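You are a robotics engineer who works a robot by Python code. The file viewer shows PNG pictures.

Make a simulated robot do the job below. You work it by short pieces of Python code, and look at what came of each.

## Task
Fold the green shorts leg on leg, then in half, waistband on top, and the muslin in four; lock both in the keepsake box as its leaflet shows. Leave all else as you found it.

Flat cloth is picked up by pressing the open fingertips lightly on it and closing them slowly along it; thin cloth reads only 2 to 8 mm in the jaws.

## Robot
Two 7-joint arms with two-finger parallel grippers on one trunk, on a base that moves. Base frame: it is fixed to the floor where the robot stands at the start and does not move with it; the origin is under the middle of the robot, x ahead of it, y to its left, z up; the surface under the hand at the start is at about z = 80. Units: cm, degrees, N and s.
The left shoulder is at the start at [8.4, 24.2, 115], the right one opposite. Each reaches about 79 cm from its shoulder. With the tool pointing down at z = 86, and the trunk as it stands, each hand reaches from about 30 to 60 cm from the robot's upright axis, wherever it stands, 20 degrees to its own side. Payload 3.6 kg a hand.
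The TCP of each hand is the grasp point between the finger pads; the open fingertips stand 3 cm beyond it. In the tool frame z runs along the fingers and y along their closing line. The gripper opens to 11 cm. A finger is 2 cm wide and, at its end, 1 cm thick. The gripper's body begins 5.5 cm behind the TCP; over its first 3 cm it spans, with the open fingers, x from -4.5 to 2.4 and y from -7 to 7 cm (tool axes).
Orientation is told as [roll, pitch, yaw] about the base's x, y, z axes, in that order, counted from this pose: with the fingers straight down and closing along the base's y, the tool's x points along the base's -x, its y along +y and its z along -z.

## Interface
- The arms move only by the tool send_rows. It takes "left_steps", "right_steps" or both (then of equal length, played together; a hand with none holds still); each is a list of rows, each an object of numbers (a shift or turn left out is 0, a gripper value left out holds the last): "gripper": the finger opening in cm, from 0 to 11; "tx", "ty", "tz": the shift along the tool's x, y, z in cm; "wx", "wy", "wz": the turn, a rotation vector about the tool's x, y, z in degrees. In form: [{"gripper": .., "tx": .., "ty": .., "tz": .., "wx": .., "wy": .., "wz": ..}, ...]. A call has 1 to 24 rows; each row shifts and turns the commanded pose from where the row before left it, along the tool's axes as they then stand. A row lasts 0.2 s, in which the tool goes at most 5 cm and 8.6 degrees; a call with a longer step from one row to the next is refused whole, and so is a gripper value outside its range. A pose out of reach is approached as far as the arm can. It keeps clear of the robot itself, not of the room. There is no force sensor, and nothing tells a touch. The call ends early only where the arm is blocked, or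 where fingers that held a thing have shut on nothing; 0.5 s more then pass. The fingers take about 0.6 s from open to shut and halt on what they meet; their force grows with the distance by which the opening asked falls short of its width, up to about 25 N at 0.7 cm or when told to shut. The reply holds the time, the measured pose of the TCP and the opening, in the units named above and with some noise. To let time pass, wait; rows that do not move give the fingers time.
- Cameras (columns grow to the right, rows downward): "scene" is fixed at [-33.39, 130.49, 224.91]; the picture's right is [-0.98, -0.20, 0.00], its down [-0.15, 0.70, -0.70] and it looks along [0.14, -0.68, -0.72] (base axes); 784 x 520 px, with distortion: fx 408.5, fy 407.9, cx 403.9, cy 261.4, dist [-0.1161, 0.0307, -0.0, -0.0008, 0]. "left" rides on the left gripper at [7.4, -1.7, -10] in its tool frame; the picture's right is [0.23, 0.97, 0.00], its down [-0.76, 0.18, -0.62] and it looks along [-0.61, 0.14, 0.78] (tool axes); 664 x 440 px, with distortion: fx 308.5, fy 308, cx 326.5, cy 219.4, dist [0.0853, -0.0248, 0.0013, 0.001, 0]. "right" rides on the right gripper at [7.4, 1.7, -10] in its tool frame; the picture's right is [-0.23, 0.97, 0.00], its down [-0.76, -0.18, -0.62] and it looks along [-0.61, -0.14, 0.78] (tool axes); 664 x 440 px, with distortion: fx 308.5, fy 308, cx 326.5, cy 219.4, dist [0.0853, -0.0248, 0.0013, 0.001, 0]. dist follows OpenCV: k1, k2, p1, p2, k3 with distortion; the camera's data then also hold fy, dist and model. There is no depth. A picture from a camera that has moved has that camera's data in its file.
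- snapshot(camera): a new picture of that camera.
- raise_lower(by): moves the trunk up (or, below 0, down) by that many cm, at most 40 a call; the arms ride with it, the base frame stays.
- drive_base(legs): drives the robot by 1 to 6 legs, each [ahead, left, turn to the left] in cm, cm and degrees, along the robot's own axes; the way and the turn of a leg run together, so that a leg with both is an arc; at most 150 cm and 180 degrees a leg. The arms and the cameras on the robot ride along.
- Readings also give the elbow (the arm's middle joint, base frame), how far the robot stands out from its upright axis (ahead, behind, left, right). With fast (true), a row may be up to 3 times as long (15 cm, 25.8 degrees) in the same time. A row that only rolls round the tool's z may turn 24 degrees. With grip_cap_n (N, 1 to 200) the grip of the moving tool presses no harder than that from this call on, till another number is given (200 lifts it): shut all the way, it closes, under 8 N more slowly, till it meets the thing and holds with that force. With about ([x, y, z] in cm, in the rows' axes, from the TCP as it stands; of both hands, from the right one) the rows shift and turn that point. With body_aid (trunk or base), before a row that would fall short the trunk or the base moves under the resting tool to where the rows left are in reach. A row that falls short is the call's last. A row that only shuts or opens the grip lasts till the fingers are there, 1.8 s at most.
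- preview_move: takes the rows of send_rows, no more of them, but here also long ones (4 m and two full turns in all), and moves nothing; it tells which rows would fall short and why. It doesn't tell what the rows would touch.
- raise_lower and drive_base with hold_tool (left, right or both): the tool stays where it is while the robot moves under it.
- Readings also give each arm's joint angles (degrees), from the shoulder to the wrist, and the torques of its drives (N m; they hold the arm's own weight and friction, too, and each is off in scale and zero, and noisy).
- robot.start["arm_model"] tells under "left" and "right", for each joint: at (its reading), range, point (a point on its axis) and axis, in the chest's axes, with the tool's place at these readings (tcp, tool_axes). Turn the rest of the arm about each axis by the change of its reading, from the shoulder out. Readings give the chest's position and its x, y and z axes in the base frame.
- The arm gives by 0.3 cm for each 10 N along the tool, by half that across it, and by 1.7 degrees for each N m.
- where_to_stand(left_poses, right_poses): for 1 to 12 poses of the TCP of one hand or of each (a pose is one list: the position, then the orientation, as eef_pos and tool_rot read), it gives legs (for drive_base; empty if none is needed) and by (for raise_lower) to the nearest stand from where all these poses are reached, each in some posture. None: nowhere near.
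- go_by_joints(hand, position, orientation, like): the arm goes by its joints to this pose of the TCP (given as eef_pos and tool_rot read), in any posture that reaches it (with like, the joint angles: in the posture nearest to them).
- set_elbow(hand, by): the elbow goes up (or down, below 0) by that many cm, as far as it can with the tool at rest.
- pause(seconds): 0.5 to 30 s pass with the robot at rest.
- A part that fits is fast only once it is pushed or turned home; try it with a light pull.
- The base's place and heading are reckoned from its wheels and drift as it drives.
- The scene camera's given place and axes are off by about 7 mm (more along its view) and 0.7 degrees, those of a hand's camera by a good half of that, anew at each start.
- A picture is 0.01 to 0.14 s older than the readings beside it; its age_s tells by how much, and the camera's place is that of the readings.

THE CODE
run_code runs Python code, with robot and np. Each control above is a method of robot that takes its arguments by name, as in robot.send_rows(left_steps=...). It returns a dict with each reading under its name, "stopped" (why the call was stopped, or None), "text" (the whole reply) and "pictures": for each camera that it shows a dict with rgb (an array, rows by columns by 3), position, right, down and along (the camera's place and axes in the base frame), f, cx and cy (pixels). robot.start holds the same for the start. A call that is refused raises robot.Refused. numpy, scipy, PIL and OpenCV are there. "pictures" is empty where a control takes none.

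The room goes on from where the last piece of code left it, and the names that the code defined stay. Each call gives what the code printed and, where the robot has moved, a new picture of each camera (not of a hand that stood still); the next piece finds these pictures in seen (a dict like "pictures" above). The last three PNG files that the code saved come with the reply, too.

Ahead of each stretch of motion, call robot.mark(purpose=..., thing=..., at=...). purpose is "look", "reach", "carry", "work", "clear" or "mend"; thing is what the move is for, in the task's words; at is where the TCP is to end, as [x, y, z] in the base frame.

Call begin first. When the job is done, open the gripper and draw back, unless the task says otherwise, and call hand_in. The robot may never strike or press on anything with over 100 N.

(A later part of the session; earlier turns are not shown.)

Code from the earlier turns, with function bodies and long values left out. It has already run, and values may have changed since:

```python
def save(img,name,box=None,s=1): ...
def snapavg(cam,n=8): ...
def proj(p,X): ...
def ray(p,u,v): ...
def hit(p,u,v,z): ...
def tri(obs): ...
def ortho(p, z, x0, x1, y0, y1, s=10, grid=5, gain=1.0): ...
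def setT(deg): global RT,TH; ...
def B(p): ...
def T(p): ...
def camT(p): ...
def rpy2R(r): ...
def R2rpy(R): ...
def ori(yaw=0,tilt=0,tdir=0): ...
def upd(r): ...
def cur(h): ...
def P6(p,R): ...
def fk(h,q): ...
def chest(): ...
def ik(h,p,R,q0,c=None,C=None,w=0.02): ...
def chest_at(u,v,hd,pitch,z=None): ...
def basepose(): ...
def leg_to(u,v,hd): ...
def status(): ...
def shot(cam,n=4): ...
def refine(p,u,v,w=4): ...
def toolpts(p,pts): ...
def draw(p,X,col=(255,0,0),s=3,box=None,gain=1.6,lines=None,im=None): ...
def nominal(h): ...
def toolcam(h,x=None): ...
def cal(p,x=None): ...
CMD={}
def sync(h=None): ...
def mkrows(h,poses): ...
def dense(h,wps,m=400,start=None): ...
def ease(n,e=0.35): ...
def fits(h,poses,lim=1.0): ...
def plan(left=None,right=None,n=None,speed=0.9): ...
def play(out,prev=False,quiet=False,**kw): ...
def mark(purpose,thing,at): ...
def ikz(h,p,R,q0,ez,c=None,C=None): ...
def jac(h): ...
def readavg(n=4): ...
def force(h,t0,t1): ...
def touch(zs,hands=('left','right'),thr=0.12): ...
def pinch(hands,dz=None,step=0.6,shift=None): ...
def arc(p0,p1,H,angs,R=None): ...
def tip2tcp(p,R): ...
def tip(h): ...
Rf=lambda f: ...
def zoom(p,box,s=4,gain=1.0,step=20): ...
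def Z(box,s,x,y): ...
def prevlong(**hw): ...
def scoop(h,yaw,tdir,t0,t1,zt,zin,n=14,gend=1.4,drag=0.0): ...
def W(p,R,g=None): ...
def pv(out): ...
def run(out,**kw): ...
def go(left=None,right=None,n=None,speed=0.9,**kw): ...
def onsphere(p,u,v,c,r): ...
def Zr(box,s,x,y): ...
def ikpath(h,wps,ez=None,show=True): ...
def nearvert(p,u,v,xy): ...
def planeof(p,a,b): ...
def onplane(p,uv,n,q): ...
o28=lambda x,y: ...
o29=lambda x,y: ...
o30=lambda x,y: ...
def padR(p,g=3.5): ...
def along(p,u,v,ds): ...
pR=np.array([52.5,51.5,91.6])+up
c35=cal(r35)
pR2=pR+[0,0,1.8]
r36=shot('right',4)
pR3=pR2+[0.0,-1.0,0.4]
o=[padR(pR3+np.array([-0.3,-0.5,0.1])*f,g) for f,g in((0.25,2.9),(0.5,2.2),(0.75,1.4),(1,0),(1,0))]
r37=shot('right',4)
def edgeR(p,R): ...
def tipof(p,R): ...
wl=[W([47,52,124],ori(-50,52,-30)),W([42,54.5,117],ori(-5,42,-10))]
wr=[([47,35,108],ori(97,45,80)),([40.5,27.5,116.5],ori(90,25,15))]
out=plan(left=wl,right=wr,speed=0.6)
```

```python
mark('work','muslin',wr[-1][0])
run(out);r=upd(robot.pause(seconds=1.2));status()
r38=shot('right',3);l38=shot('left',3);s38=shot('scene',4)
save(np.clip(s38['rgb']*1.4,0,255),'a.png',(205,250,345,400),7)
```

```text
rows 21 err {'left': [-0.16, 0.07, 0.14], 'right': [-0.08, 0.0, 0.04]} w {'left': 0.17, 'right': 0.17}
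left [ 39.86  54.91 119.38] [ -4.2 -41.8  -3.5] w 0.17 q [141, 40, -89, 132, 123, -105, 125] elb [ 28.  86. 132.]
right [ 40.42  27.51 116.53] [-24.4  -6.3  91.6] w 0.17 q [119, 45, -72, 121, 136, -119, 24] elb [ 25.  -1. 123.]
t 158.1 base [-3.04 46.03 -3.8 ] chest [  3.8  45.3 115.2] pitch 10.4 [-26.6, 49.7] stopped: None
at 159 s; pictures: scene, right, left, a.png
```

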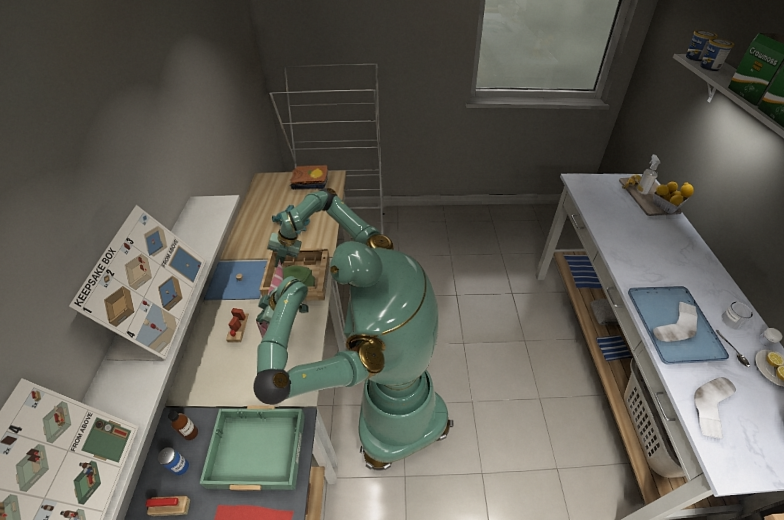

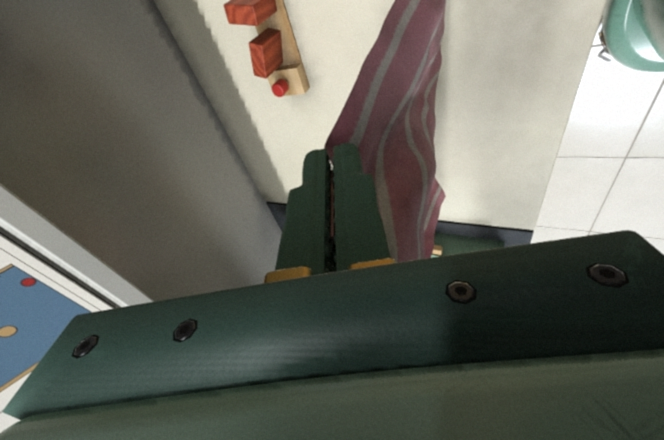

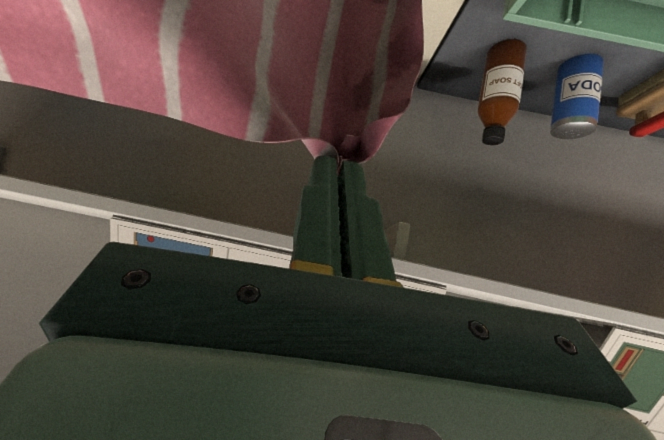

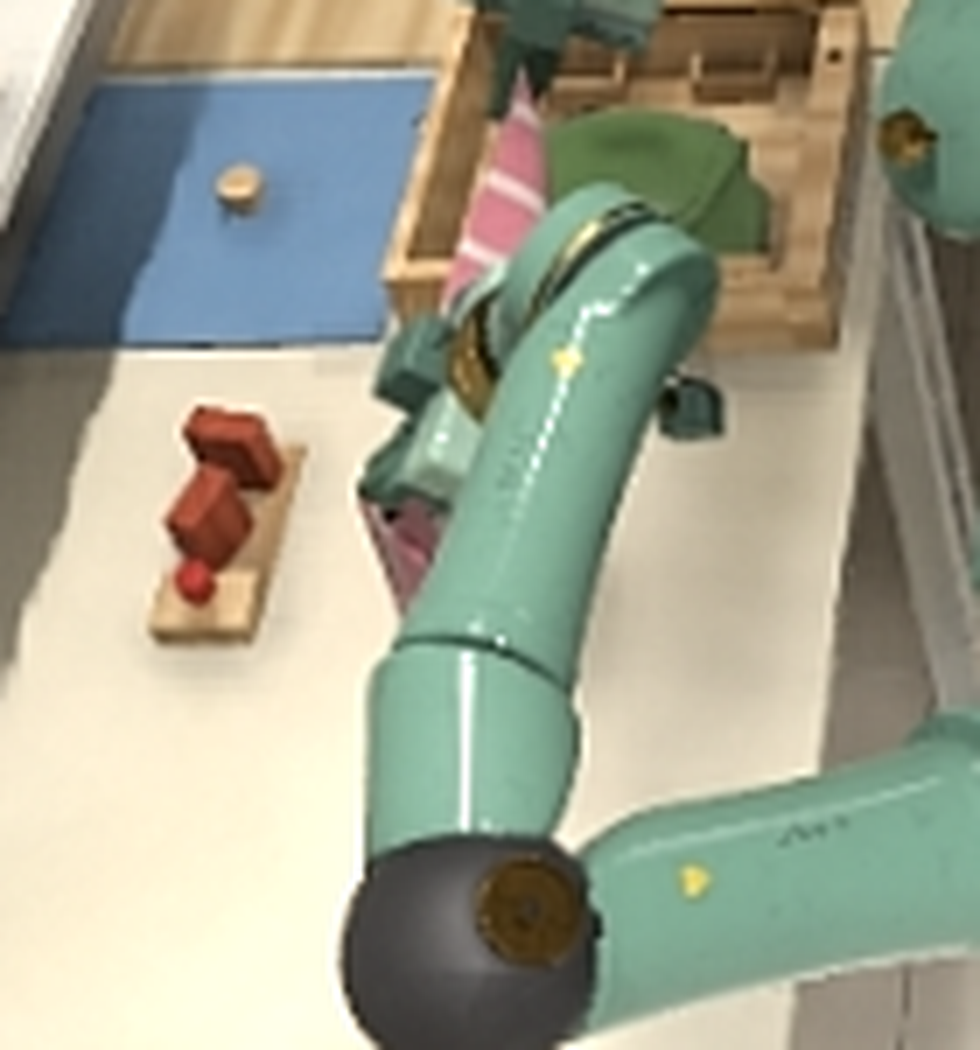

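```python
def both(seq):
    wl=[];wr=[]
    for u,z,tl,tr in seq:
        wl.append(W([u,54.7,z],ori(0,tl,0)))
        R=ori(90,tr,0);wr.append((np.array([u,27.0,z])+0.6*R[:,2],R))
    return wl,wr
wl,wr=both([(37,116.3,38,22),(39,113.3,34,18),(45,108,28,14),(52,101.3,22,10),(58.5,94.5,18,8)])
out=plan(left=wl,right=wr,speed=0.42)
print(len(out['left']),[round(float(np.linalg.norm(edgeR(b[0],b[1])-tipof(a[0],a[1]))),1) for a,b in zip(out['left'],out['right'])])
mark('work','muslin',wr[-1][0])
run(out);status()
r39=shot('right',3);l39=shot('left',3);s39=shot('scene',4)
save(np.hstack([ortho(s39,80.2,24,68,15,70,12,5,1.2),ortho(cal(r39),80,24,68,15,70,12,5,1.2)]),'a.png')
```

```text
21 [26.3, 26.5, 26.6, 26.7, 26.7, 26.7, 26.7, 26.7, 26.7, 26.7, 26.7, 26.7, 26.7, 26.7, 26.7, 26.7, 26.7, 26.7, 26.7, 26.7, 26.7]
rows 21 err {'left': [-0.05, 0.02, 0.17], 'right': [-0.1, 0.02, 0.04]} w {'left': 0.17, 'right': 0.17}
left [57.52 54.72 97.52] [  0.4 -18.4  -0.4] w 0.17 q [107, 28, -98, 90, 106, -94, 96] elb [ 37.  80. 118.]
right [58.49 27.02 93.95] [-8.4 -0.  90.2] w 0.17 q [90, 23, -75, 72, 107, -110, -12] elb [ 33.  10. 110.]
t 163.9 base [-3.04 46.03 -3.8 ] chest [  3.8  45.3 115.2] pitch 10.4 [-26.6, 49.7] stopped: None
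at 164 s; pictures: scene, right, left, a.png
```

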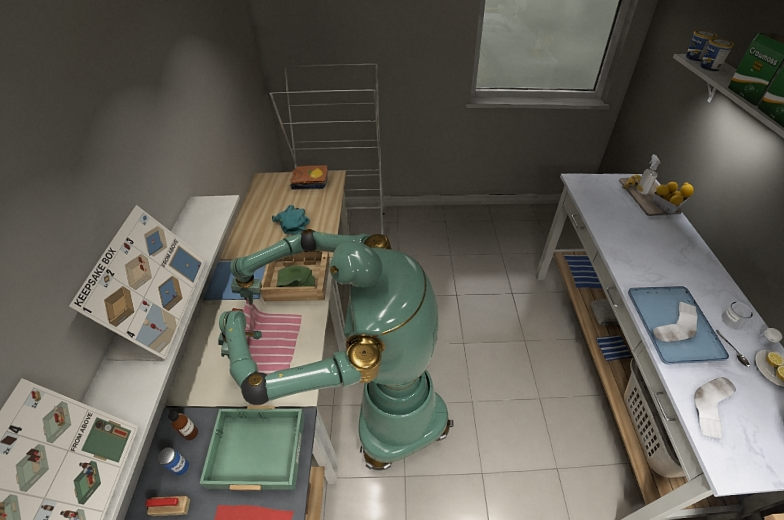

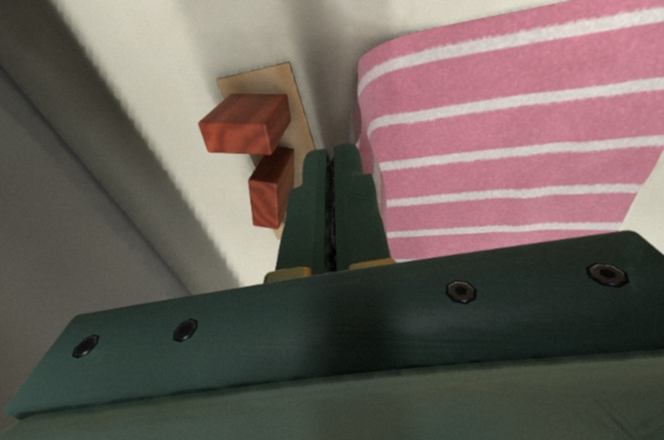

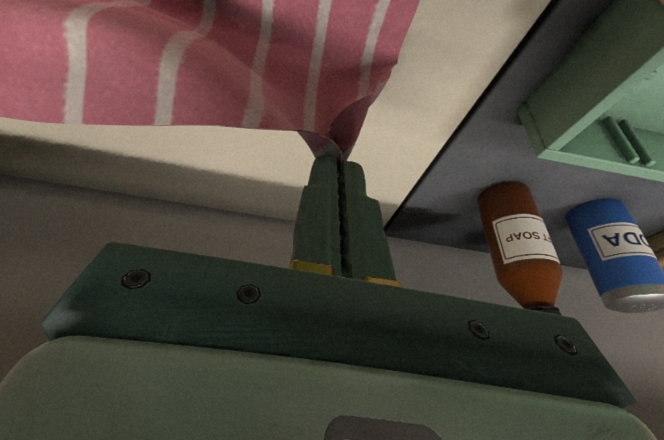

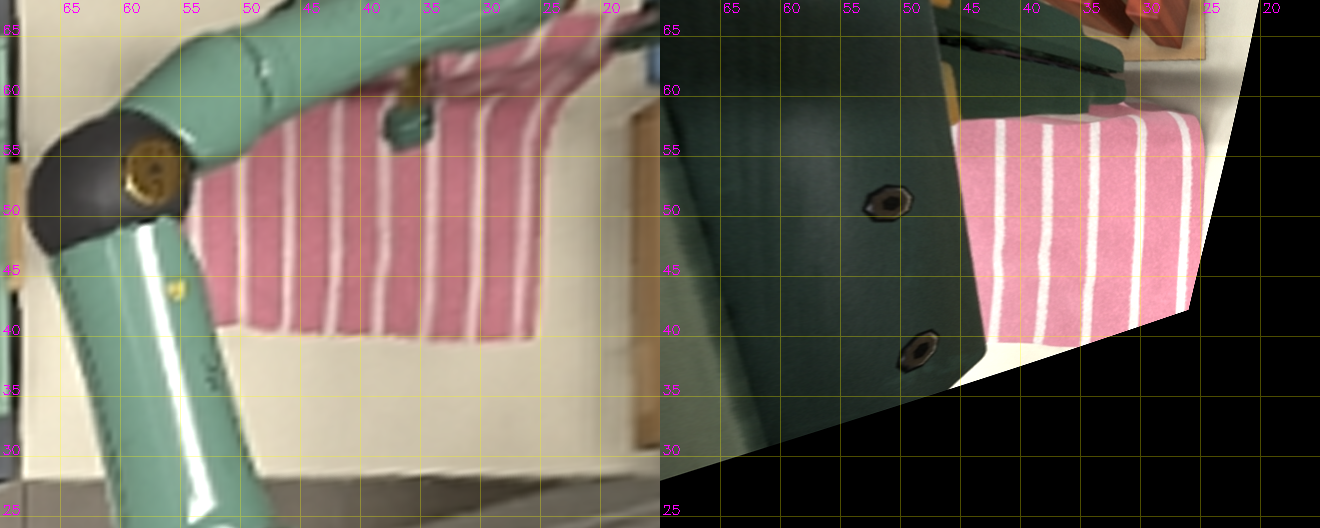

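```python
tc=toolcam('right');d=ray(tc,331,236);print('corner in tool',np.round(tc['position']+d*(1.05-tc['position'][0])/d[0],2))
save(zoom(r39,(280,110,400,290),6,2.2,20)[::-1,::-1],'a.png')
DEP=1.9
def both(seq,vl=54.7,vr=27.0):
    wl=[];wr=[]
    for u,z,tl,tr in seq:
        wl.append(W([u+2.3,vl,z-1.0],ori(0,tl,0)))
        R=ori(90,tr,0);wr.append((np.array([u,vr,z])+DEP*R[:,2],R))
    return wl,wr
wl,wr=both([(52,95,15,14),(45.5,92.5,12,24),(41.2,88.5,8,33)],54.6,26.8)
out=plan(left=wl,right=wr,speed=0.42);ikpath('left',wl);ikpath('right',wr);print(pv(out))
```

```text
corner in tool [ 1.05  0.03 -2.95]
left [54. 55. 97.] [108.  31. -99.  98. 110. -95. 101.] 0.0 elb [ 36.  81. 118.] wr [ 49.  55. 115.]
left [47. 55. 94.] [ 107.   34. -102.  111.  109.  -94.  111.] 0.0 elb [ 36.  82. 118.] wr [ 43.  55. 113.]
left [43. 55. 90.] [ 104.   34. -104.  116.  106.  -92.  116.] 0.0 elb [ 36.  82. 116.] wr [ 40.  55. 109.]
right [52. 27. 93.] [  86.   33.  -77.   96.  102. -108.    1.] 0.0 elb [ 30.   4. 109.] wr [ 48.  27. 112.]
right [46. 27. 91.] [  79.   42.  -78.  119.   85. -105.   13.] 0.0 elb [ 26.   1. 106.] wr [ 39.  27. 108.]
right [42. 27. 87.] [  70.   46.  -82.  130.   64. -103.   20.] 0.0 elb [ 23.  -1. 103.] wr [ 32.  27. 103.]
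True
at 164 s; pictures: scene, a.png
```

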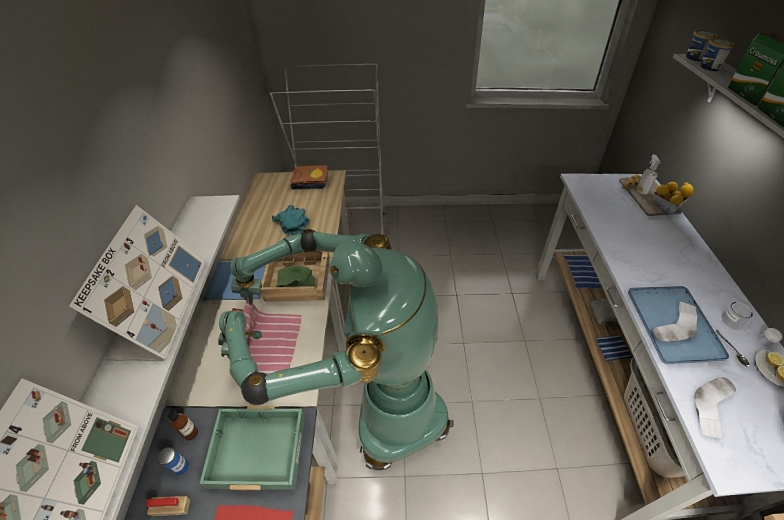

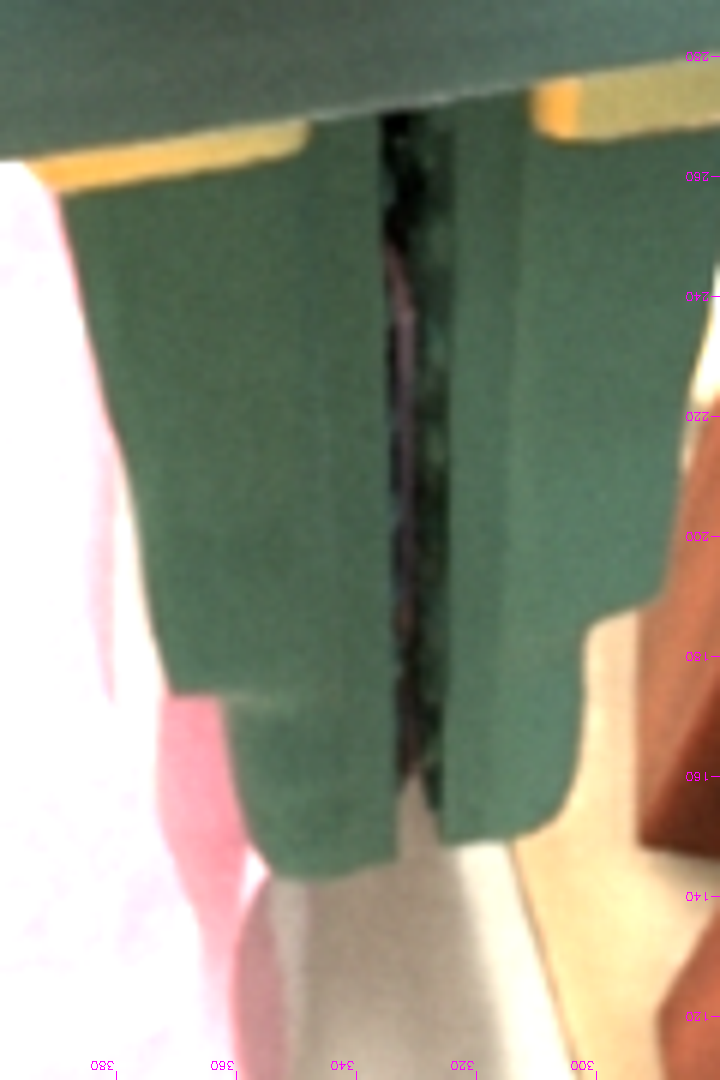

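```python
wl=[W([53.5,54.6,94],ori(0,14,0)),W([46.5,54.6,91],ori(-1,10,0)),W([42.3,54.5,85.5],ori(-2,6,0))]
wr=[W([54.5,26.9,89.5],ori(90,16,0)),W([48.5,26.8,87.2],ori(89,28,0)),W([45.2,26.7,83.6],ori(88,38,0))]
out=plan(left=wl,right=wr,speed=0.4)
def edgeR(p,R): return p-3*R[:,2]-1.0*R[:,0]
print([round(float(np.linalg.norm(edgeR(b[0],b[1])-tipof(a[0],a[1]))),1) for a,b in zip(out['left'],out['right'])])
mark('work','muslin',wr[-1][0])
run(out);status()
r40=shot('right',3);l40=shot('left',3);s40=shot('scene',4)
save(np.hstack([ortho(cal(l40),80.4,28,64,40,68,15,5,1.2),ortho(cal(r40),80,28,64,18,50,15,5,1.2)]),'a.png')
save(ortho(s40,80.2,24,68,15,70,14,5,1.2),'b.png')
```

```text
[26.8, 26.7, 26.7, 26.7, 26.8, 26.8, 26.8, 26.9, 26.9, 26.9, 26.9, 27.0]
rows 12 err {'left': [-0.06, 0.15, 0.11], 'right': [0.01, -0.04, 0.06]} w {'left': 0.17, 'right': 0.17}
left [41.93 54.65 88.59] [ 0.3 -6.  -2.4] w 0.17 q [100, 34, -104, 117, 104, -92, 114] elb [ 36.  83. 114.]
right [43.36 26.66 86.02] [-38.1  -1.1  88.8] w 0.17 q [66, 46, -82, 128, 54, -99, 21] elb [ 22.  -1. 102.]
t 167.1 base [-3.04 46.03 -3.8 ] chest [  3.8  45.3 115.3] pitch 10.4 [-26.6, 49.7] stopped: None
at 167 s; pictures: scene, right, left, a.png, b.png
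```

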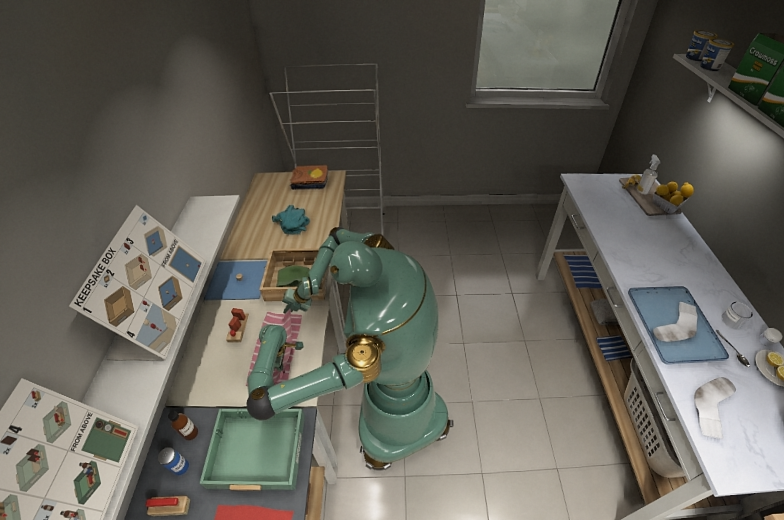

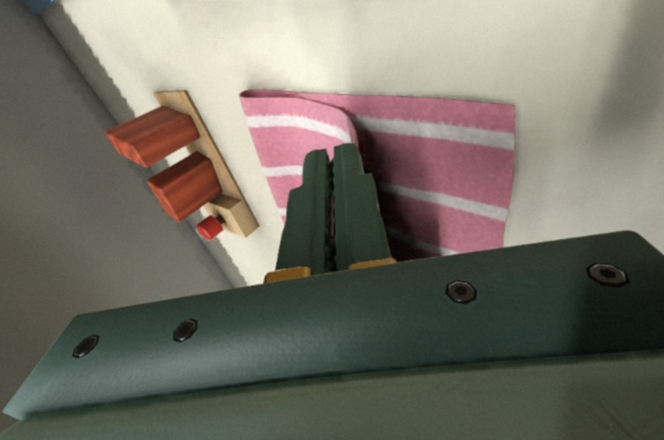

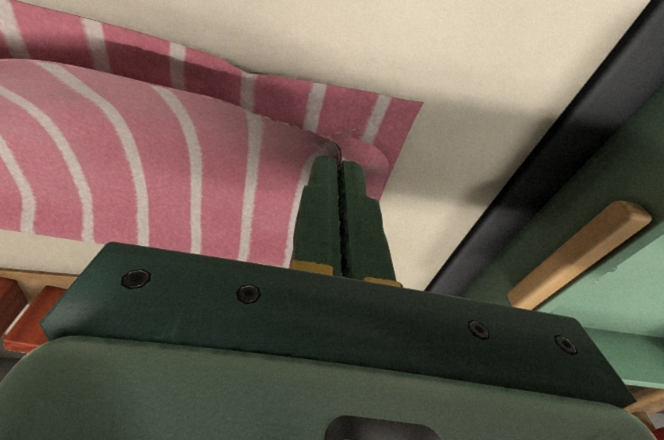

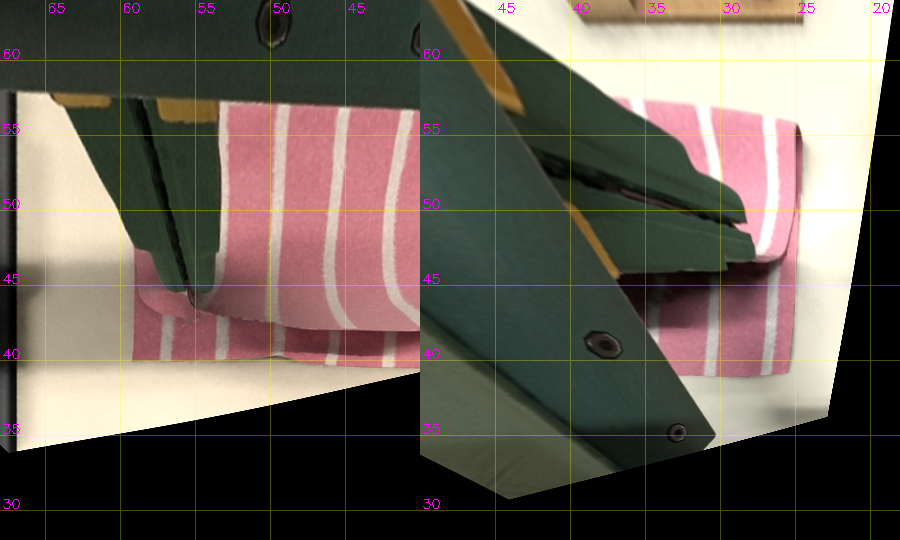

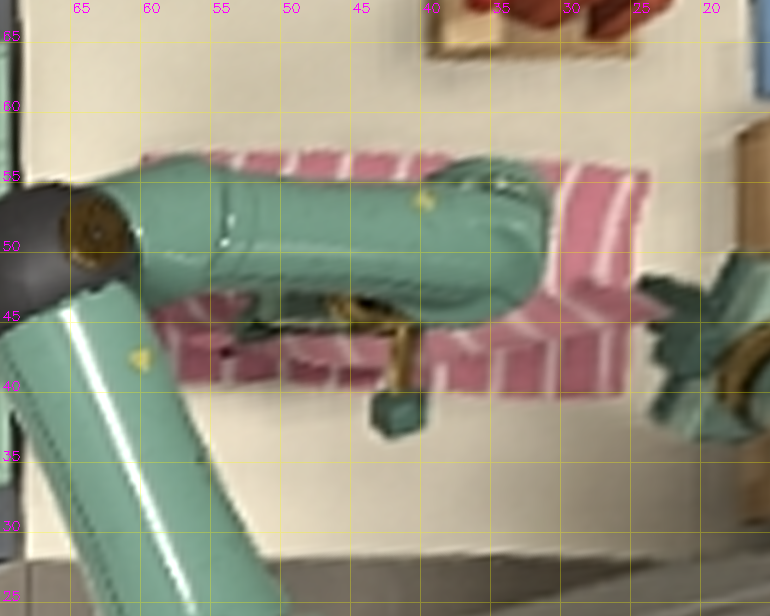

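```python
Rr=ori(88,40,0);Rl=ori(-2)
go(left=[W([41.4,53.8,80.75],Rl)],right=[W([44.9,26.5,81.3],Rr)],n=6)
mark('clear','muslin',[44,58,92])
ey=Rr[:,1]
print(np.round(ey,2))
oL=[];oR=[]
for g in(1.3,2.0,2.7,3.4,4.1):
    oL.append(W([41.4,53.8+g/2,80.6],Rl,g))
    gr=min(g,2.0);oR.append(W(np.array([44.9,26.5-0.02*g,81.3])-ey*gr/2,Rr,gr))
run({'left':oL,'right':oR})
tr=tip('right')
go(left=[W([41.4,55.9,83.5],Rl,4.1),W([43,56,92],Rl,4.1)],right=[W(tr+[-1.0,-2.4,1.3],Rr,2),W(tr+[-2,-3,6],ori(88,25,0),3),W([44,23,93],ori(88,5,0),5)],speed=0.7)
status()
r41=shot('right',3);l41=shot('left',3);s41=shot('scene',4)
save(np.hstack([ortho(cal(l41),80.5,32,64,36,66,20,5,1.2),ortho(cal(r41),80.2,32,64,18,50,20,5,1.2)]),'a.png')
```

```text
rows 6 err {'left': [-0.06, 0.15, 0.17], 'right': [-0.05, -0.02, 0.1]} w {'left': 0.17, 'right': 0.17}
[-0.77  0.03 -0.64]
rows 5 err {'left': [0.01, 0.14, 0.12], 'right': [0.02, 0.01, 0.07]} w {'left': 4.09, 'right': 1.99}
rows 8 err {'left': [-0.04, 0.13, 0.18], 'right': [-0.04, 0.03, 0.09]} w {'left': 4.06, 'right': 4.98}
left [42.96 56.13 95.18] [ 0.  -0.3 -2.3] w 4.06 q [109, 37, -102, 114, 123, -98, 108] elb [ 35.  84. 118.]
right [43.7  23.03 96.08] [-5.1 -0.2 88.2] w 4.98 q [91, 46, -79, 113, 120, -116, 12] elb [ 26.  -1. 112.]
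t 172.4 base [-3.04 46.03 -3.8 ] chest [  3.8  45.3 115.3] pitch 10.4 [-26.6, 49.7] stopped: None
at 172 s; pictures: scene, right, left, a.png
```

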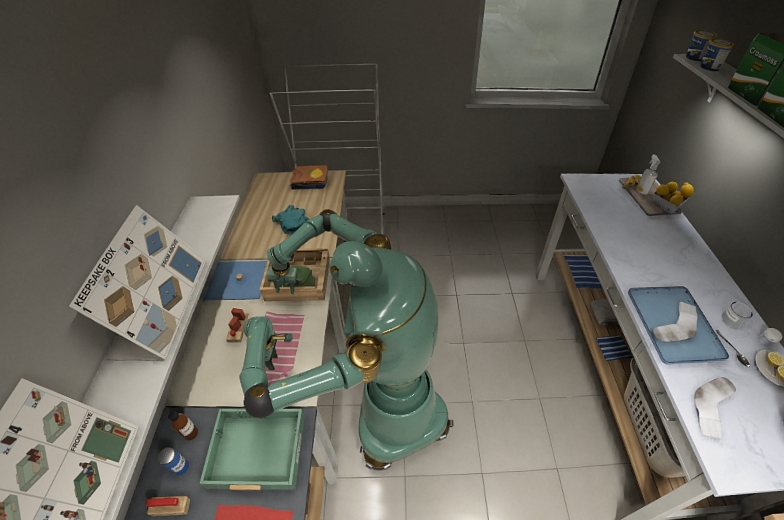

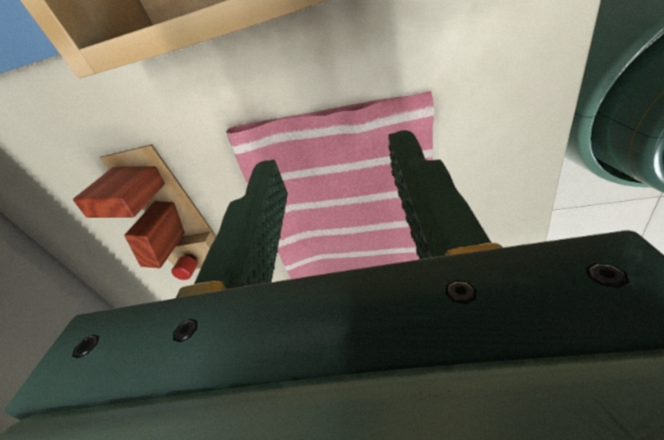

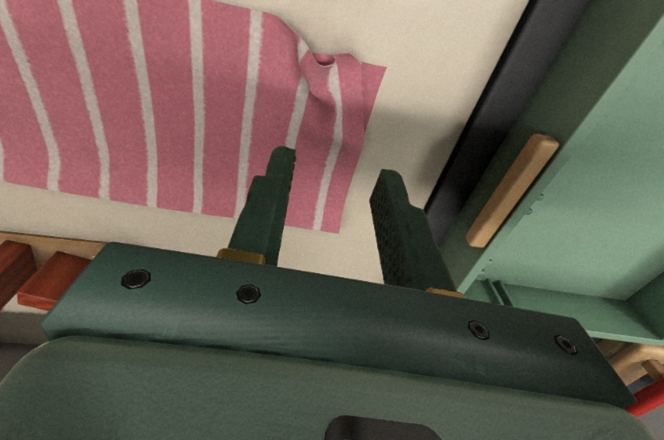

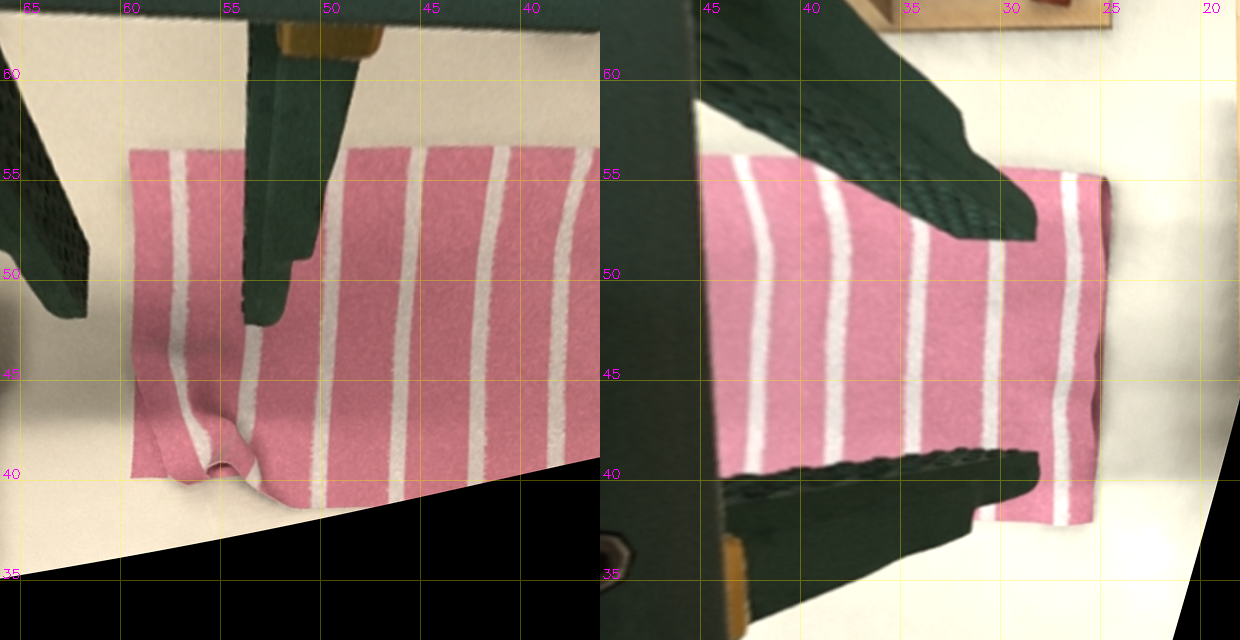

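```python
mark('reach','muslin',[47.3,28.2,83.3])
go(left=[([41,49,102],ori(-4),3.9)],right=[([36,17,108],ori(10),6)],speed=0.9)
lg=leg_to(0,38,0);print(lg)
r=upd(robot.drive_base(legs=[lg]));r=upd(robot.raise_lower(by=-7));sync();status()
r42=shot('right',3);l42=shot('left',3)
save(np.hstack([ortho(cal(l42),80.5,32,72,18,66,16,5,1.2),ortho(cal(r42),82.6,28,68,-12,28,16,5,1.2)]),'a.png')
```

```text
rows 13 err {'left': [-0.09, 0.09, 0.08], 'right': [-0.08, 0.05, 0.03]} w {'left': 4.06, 'right': 5.88}
[3.31, -7.93, 3.8]
left [43.47 43.89 95.24] [ 0.1 -0.3 -0.4] w 4.06 q [133, 23, -109, 115, 137, -88, 110] elb [ 38.  71. 121.]
right [ 40.66  11.55 101.14] [-0.3 -0.2 14.1] w 5.88 q [134, 63, -98, 128, 152, -119, 91] elb [ 26. -13. 116.]
t 178.2 base [ 0.55 37.71 -0.2 ] chest [  9.4  37.6 108.5] pitch 14.6 [-19.8, 56.5] stopped: None
at 178 s; pictures: scene, right, left, a.png
```

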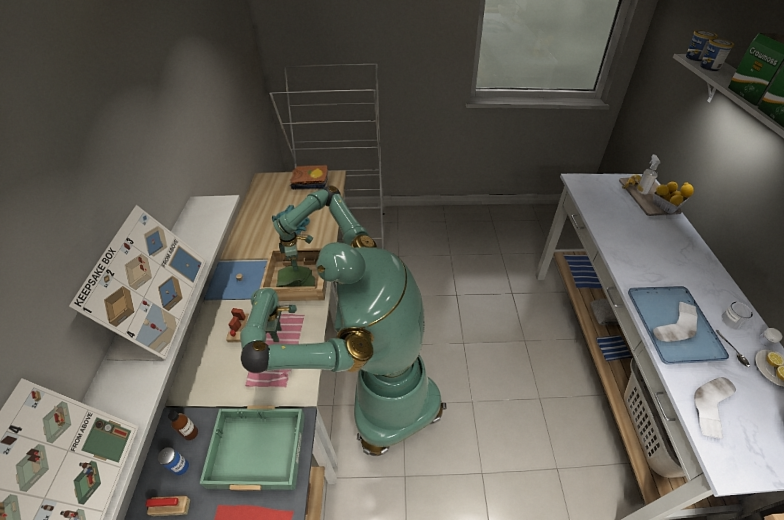

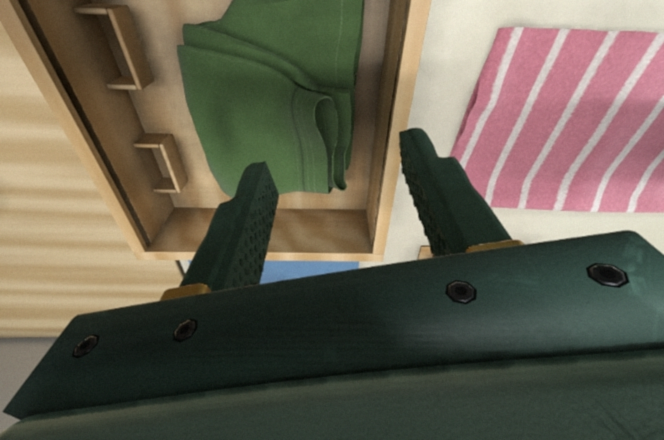

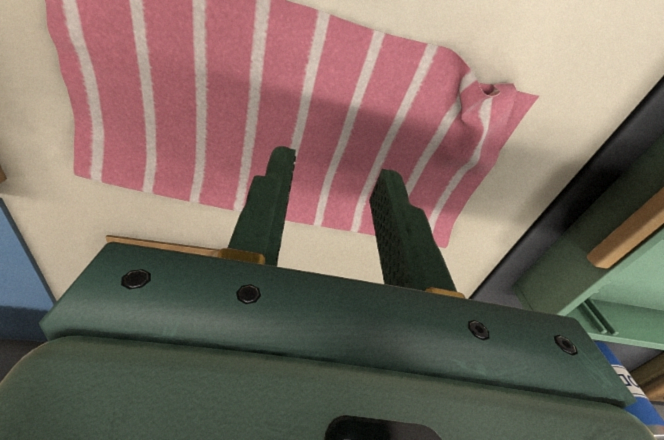

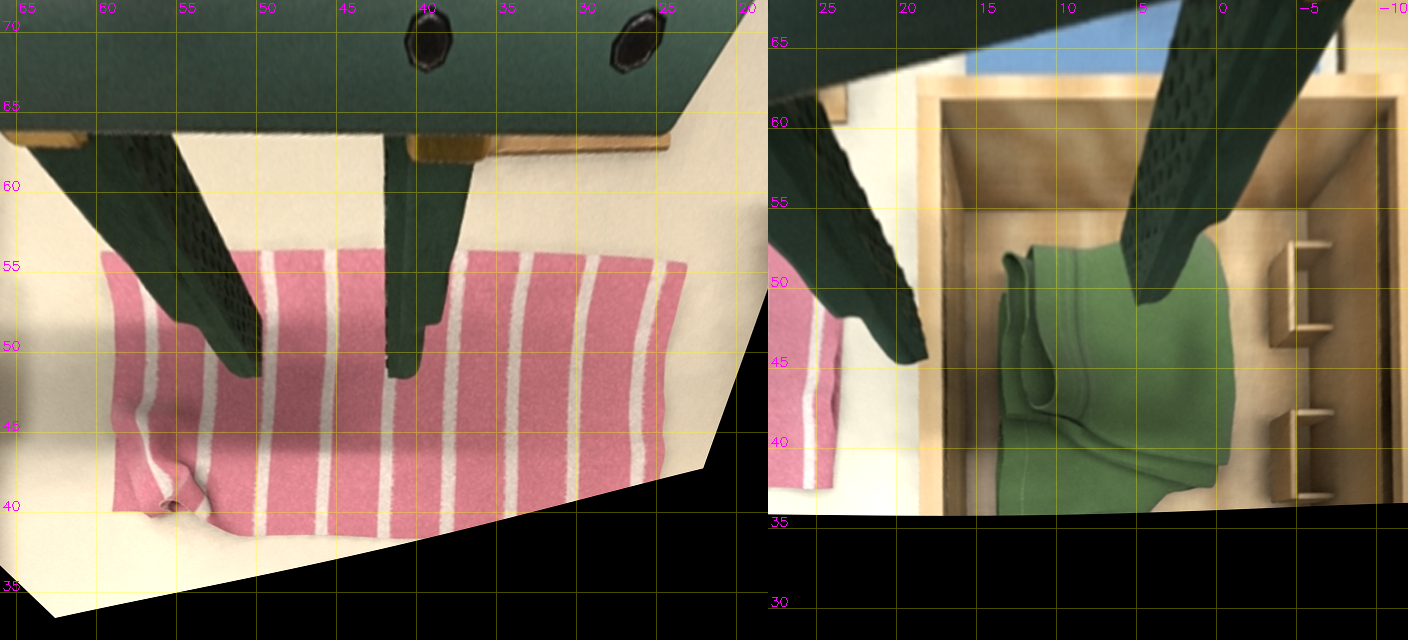

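```python
Rl=ori(0)
wl=[W([46.5,31,87.5],Rl,4.06),W([47,28.1,81.6],Rl)];wr=[([42,3,101],ori(5),6)]
ikpath('left',wl)
go(left=wl,right=wr,speed=0.8)
z=CMD['left'][0][2]
l43=shot('left',3);r43=shot('right',5)
save(ortho(cal(l43),80.5,36,58,18,42,30,5,1.3),'a.png')
```

```text
left [46. 31. 90.] [ 124.   -1. -109.   89.  135.  -86.  109.] 0.0 elb [ 41.  58. 117.] wr [ 47.  31. 109.]
left [47. 28. 85.] [ 116.   -8. -112.   82.  129.  -82.  108.] 0.0 elb [ 41.  55. 113.] wr [ 47.  28. 104.]
rows 6 err {'left': [0.02, 0.01, -0.07], 'right': [0.07, 0.01, -0.1]} w {'left': 4.06, 'right': 5.88}
at 180 s; pictures: scene, right, left, a.png
```

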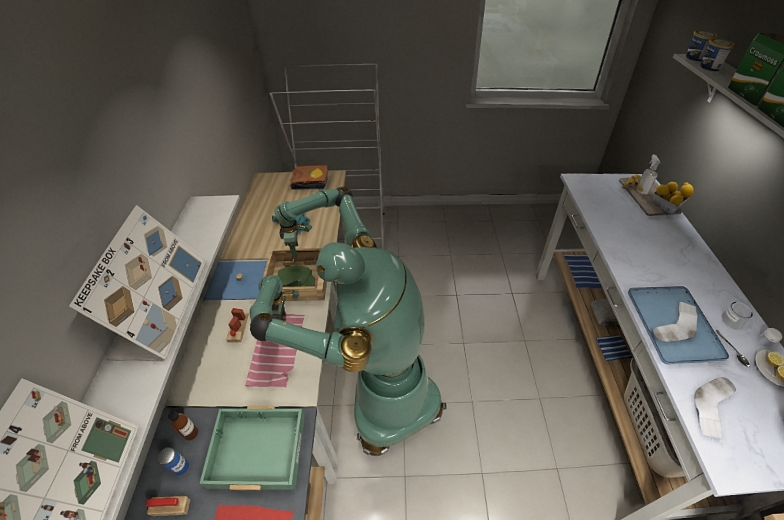

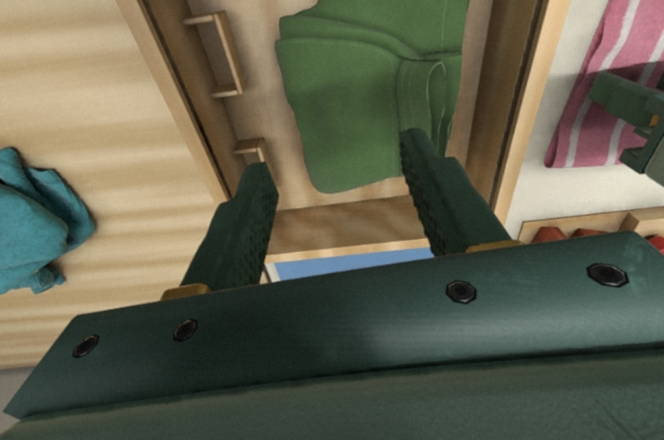

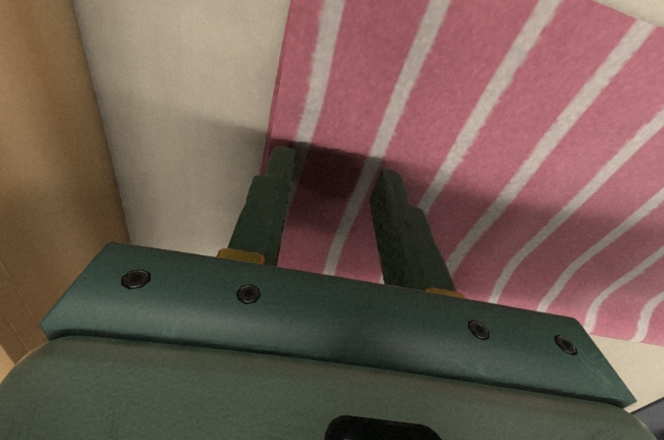

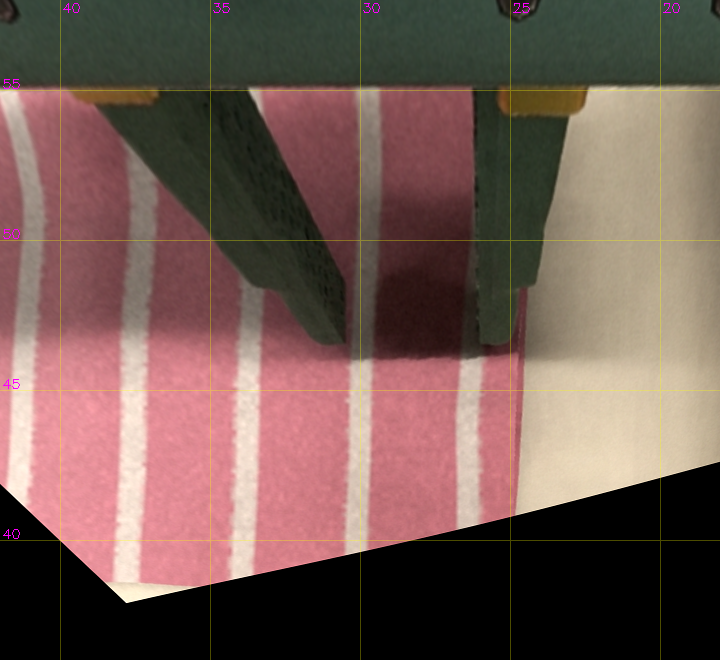

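```python
touch((83.7,83.4,83.2,83.0,82.8),hands=('left',),thr=0.1)
mark('work','muslin',[47,29.8,83.2])
pinch(('left',),shift={'left':[0,1.7,0]},step=0.33)
l44=shot('left',6);r44=shot('right',4)
save(zoom(l44,(220,0,460,230),4,1.8)[::-1,::-1],'a.png')
save(zoom(r44,(520,0,664,200),5,1.4)[::-1,::-1],'b.png')
```

```text
left 83.7 dz -0.2 F [0.2 1.3 0.8] [16.06, 1.09, 5.84, -1.93, -0.14, 0.13, 0.02]
left 83.4 dz 0.01 F [0.2 0.7 3.6] [14.76, 1.49, 5.22, -1.69, -0.11, 0.18, -0.05]
left 83.2 dz 0.18 F [-1.2  0.9  8.3] [13.29, 1.67, 4.0, -1.93, -0.26, -0.04, -0.06]
rows 11 err {'left': [0.07, -0.09, 0.16]} w {'left': 0.2}
at 184 s; pictures: scene, left, a.png, b.png
```

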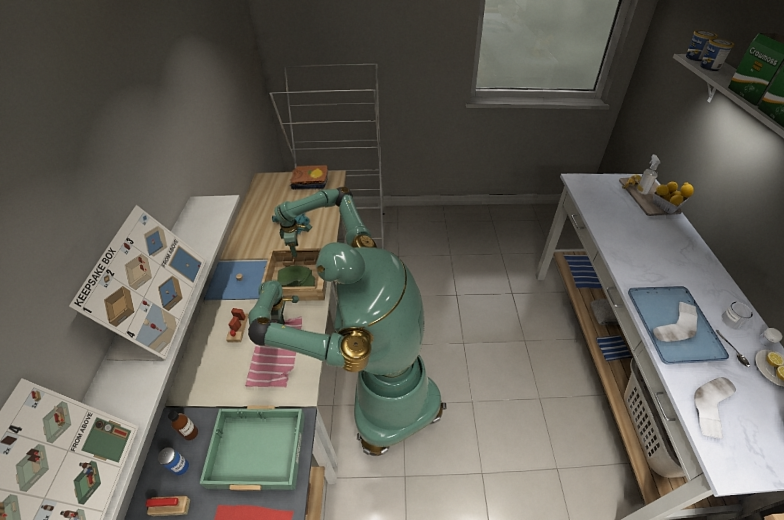

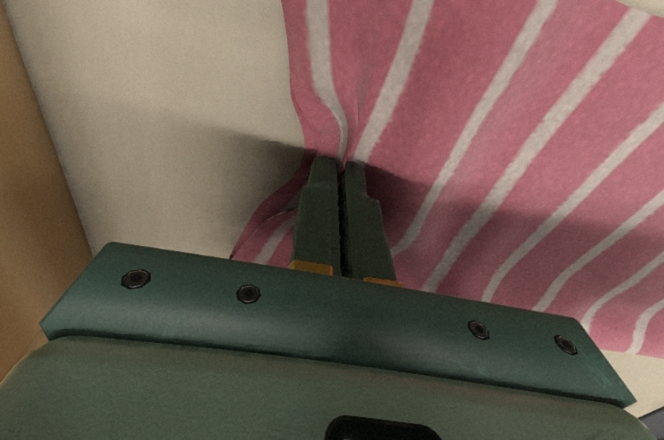

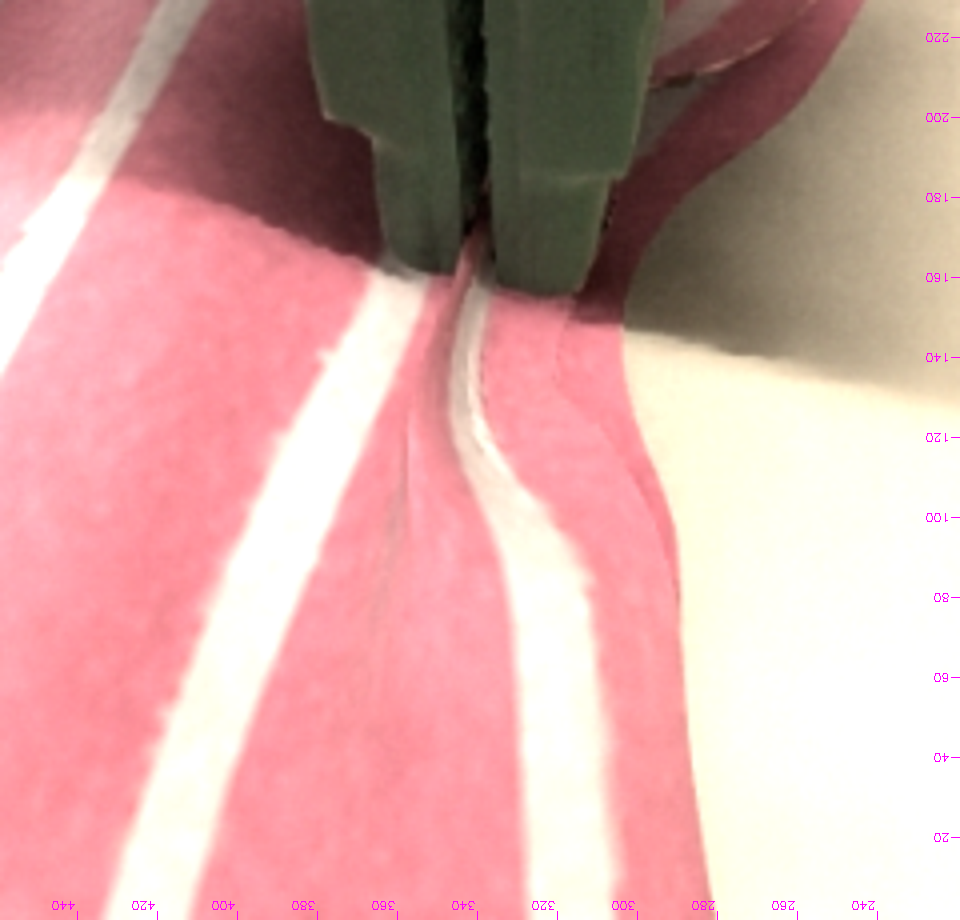

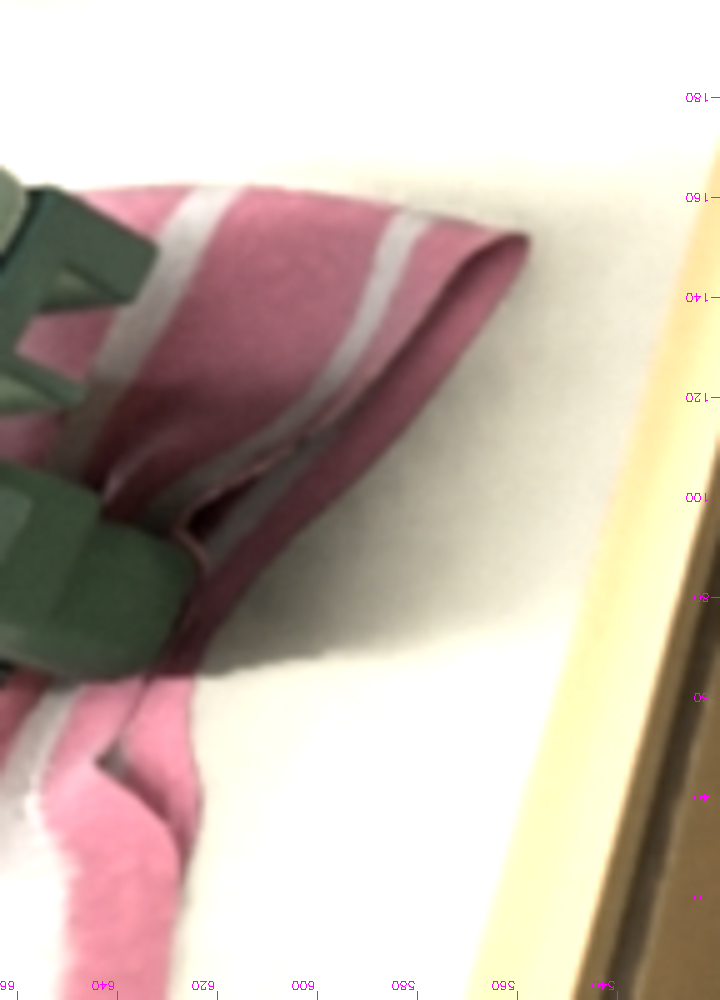

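```python
Rf=lambda f: ori(0,35*f,-90)
t0=tip('left');t0[2]=80.4;t1=np.array([47.3,53.8,81.9])
A=165*ease(20,0.5);oo=[W(p,R) for p,R,g in arc(t0,t1,9.3,A,Rf)]
print(pv({'left':oo}))
mark('work','muslin',oo[-1][0])
run({'left':oo[:7]})
l45=shot('left',3);r45=shot('right',4);s45=shot('scene')
save(zoom(r45,(500,0,664,230),4,1.3)[::-1,::-1],'b.png')
```

```text
True
rows 7 err {'left': [0.08, -0.0, -0.12]} w {'left': 0.2}
at 187 s; pictures: scene, left, b.png
```

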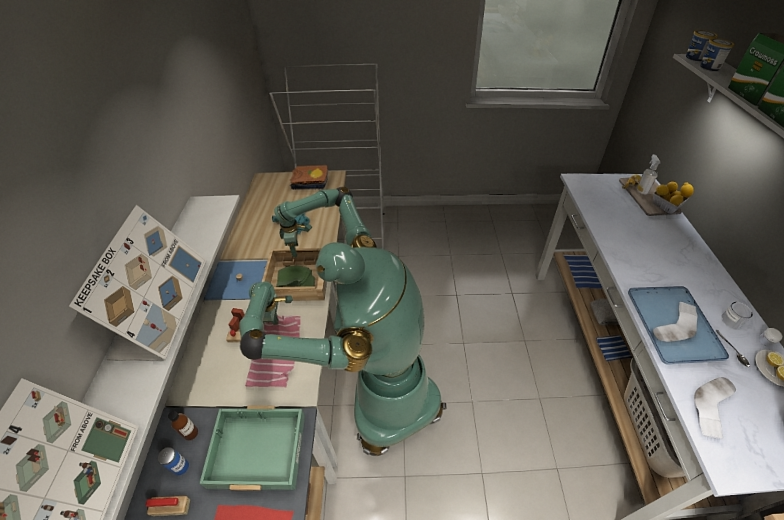

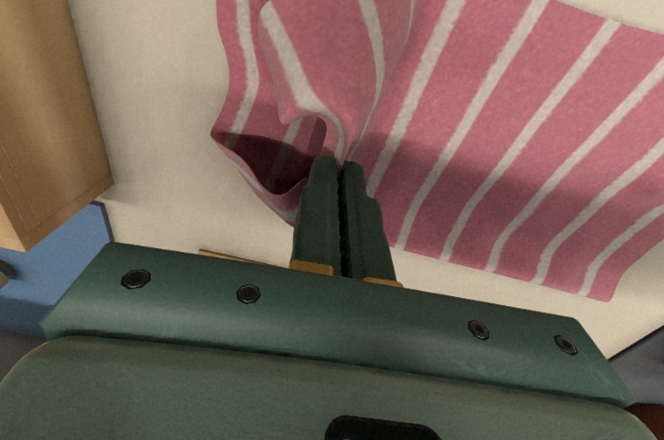

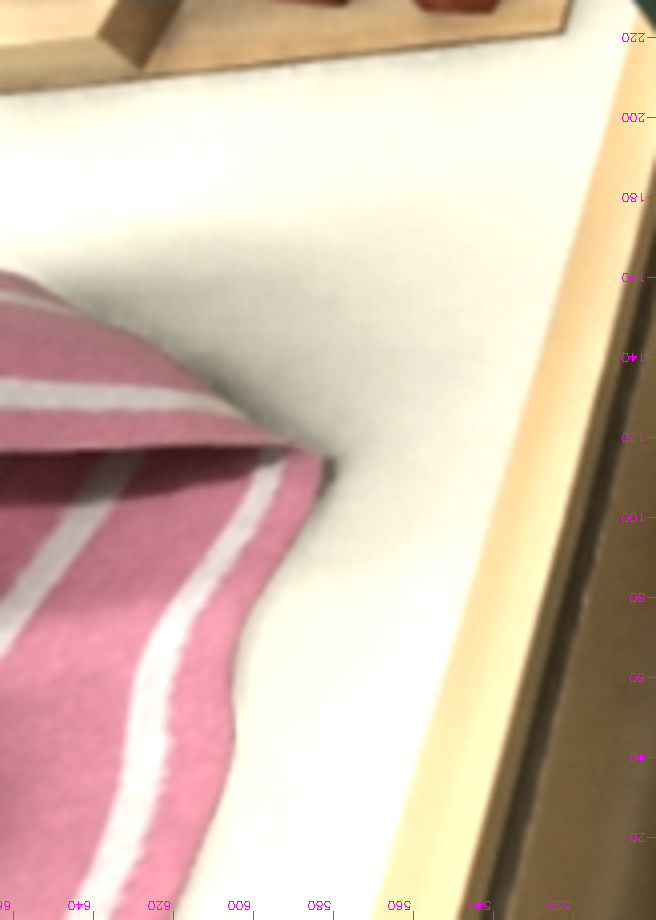

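```python
save(np.hstack([ortho(cal(l44),80.4,34,60,18,46,22,5,1.5),ortho(cal(l45),80.4,34,60,18,46,22,5,1.5)]),'a.png')
save(np.hstack([ortho(cal(r44),80.1,34,60,18,40,22,5,1.1),ortho(cal(r45),80.1,34,60,18,40,22,5,1.1)]),'b.png')
print(np.round(tip('left'),1))
```

```text
[47.1 34.3 87.9]
at 187 s; pictures: a.png, b.png
```

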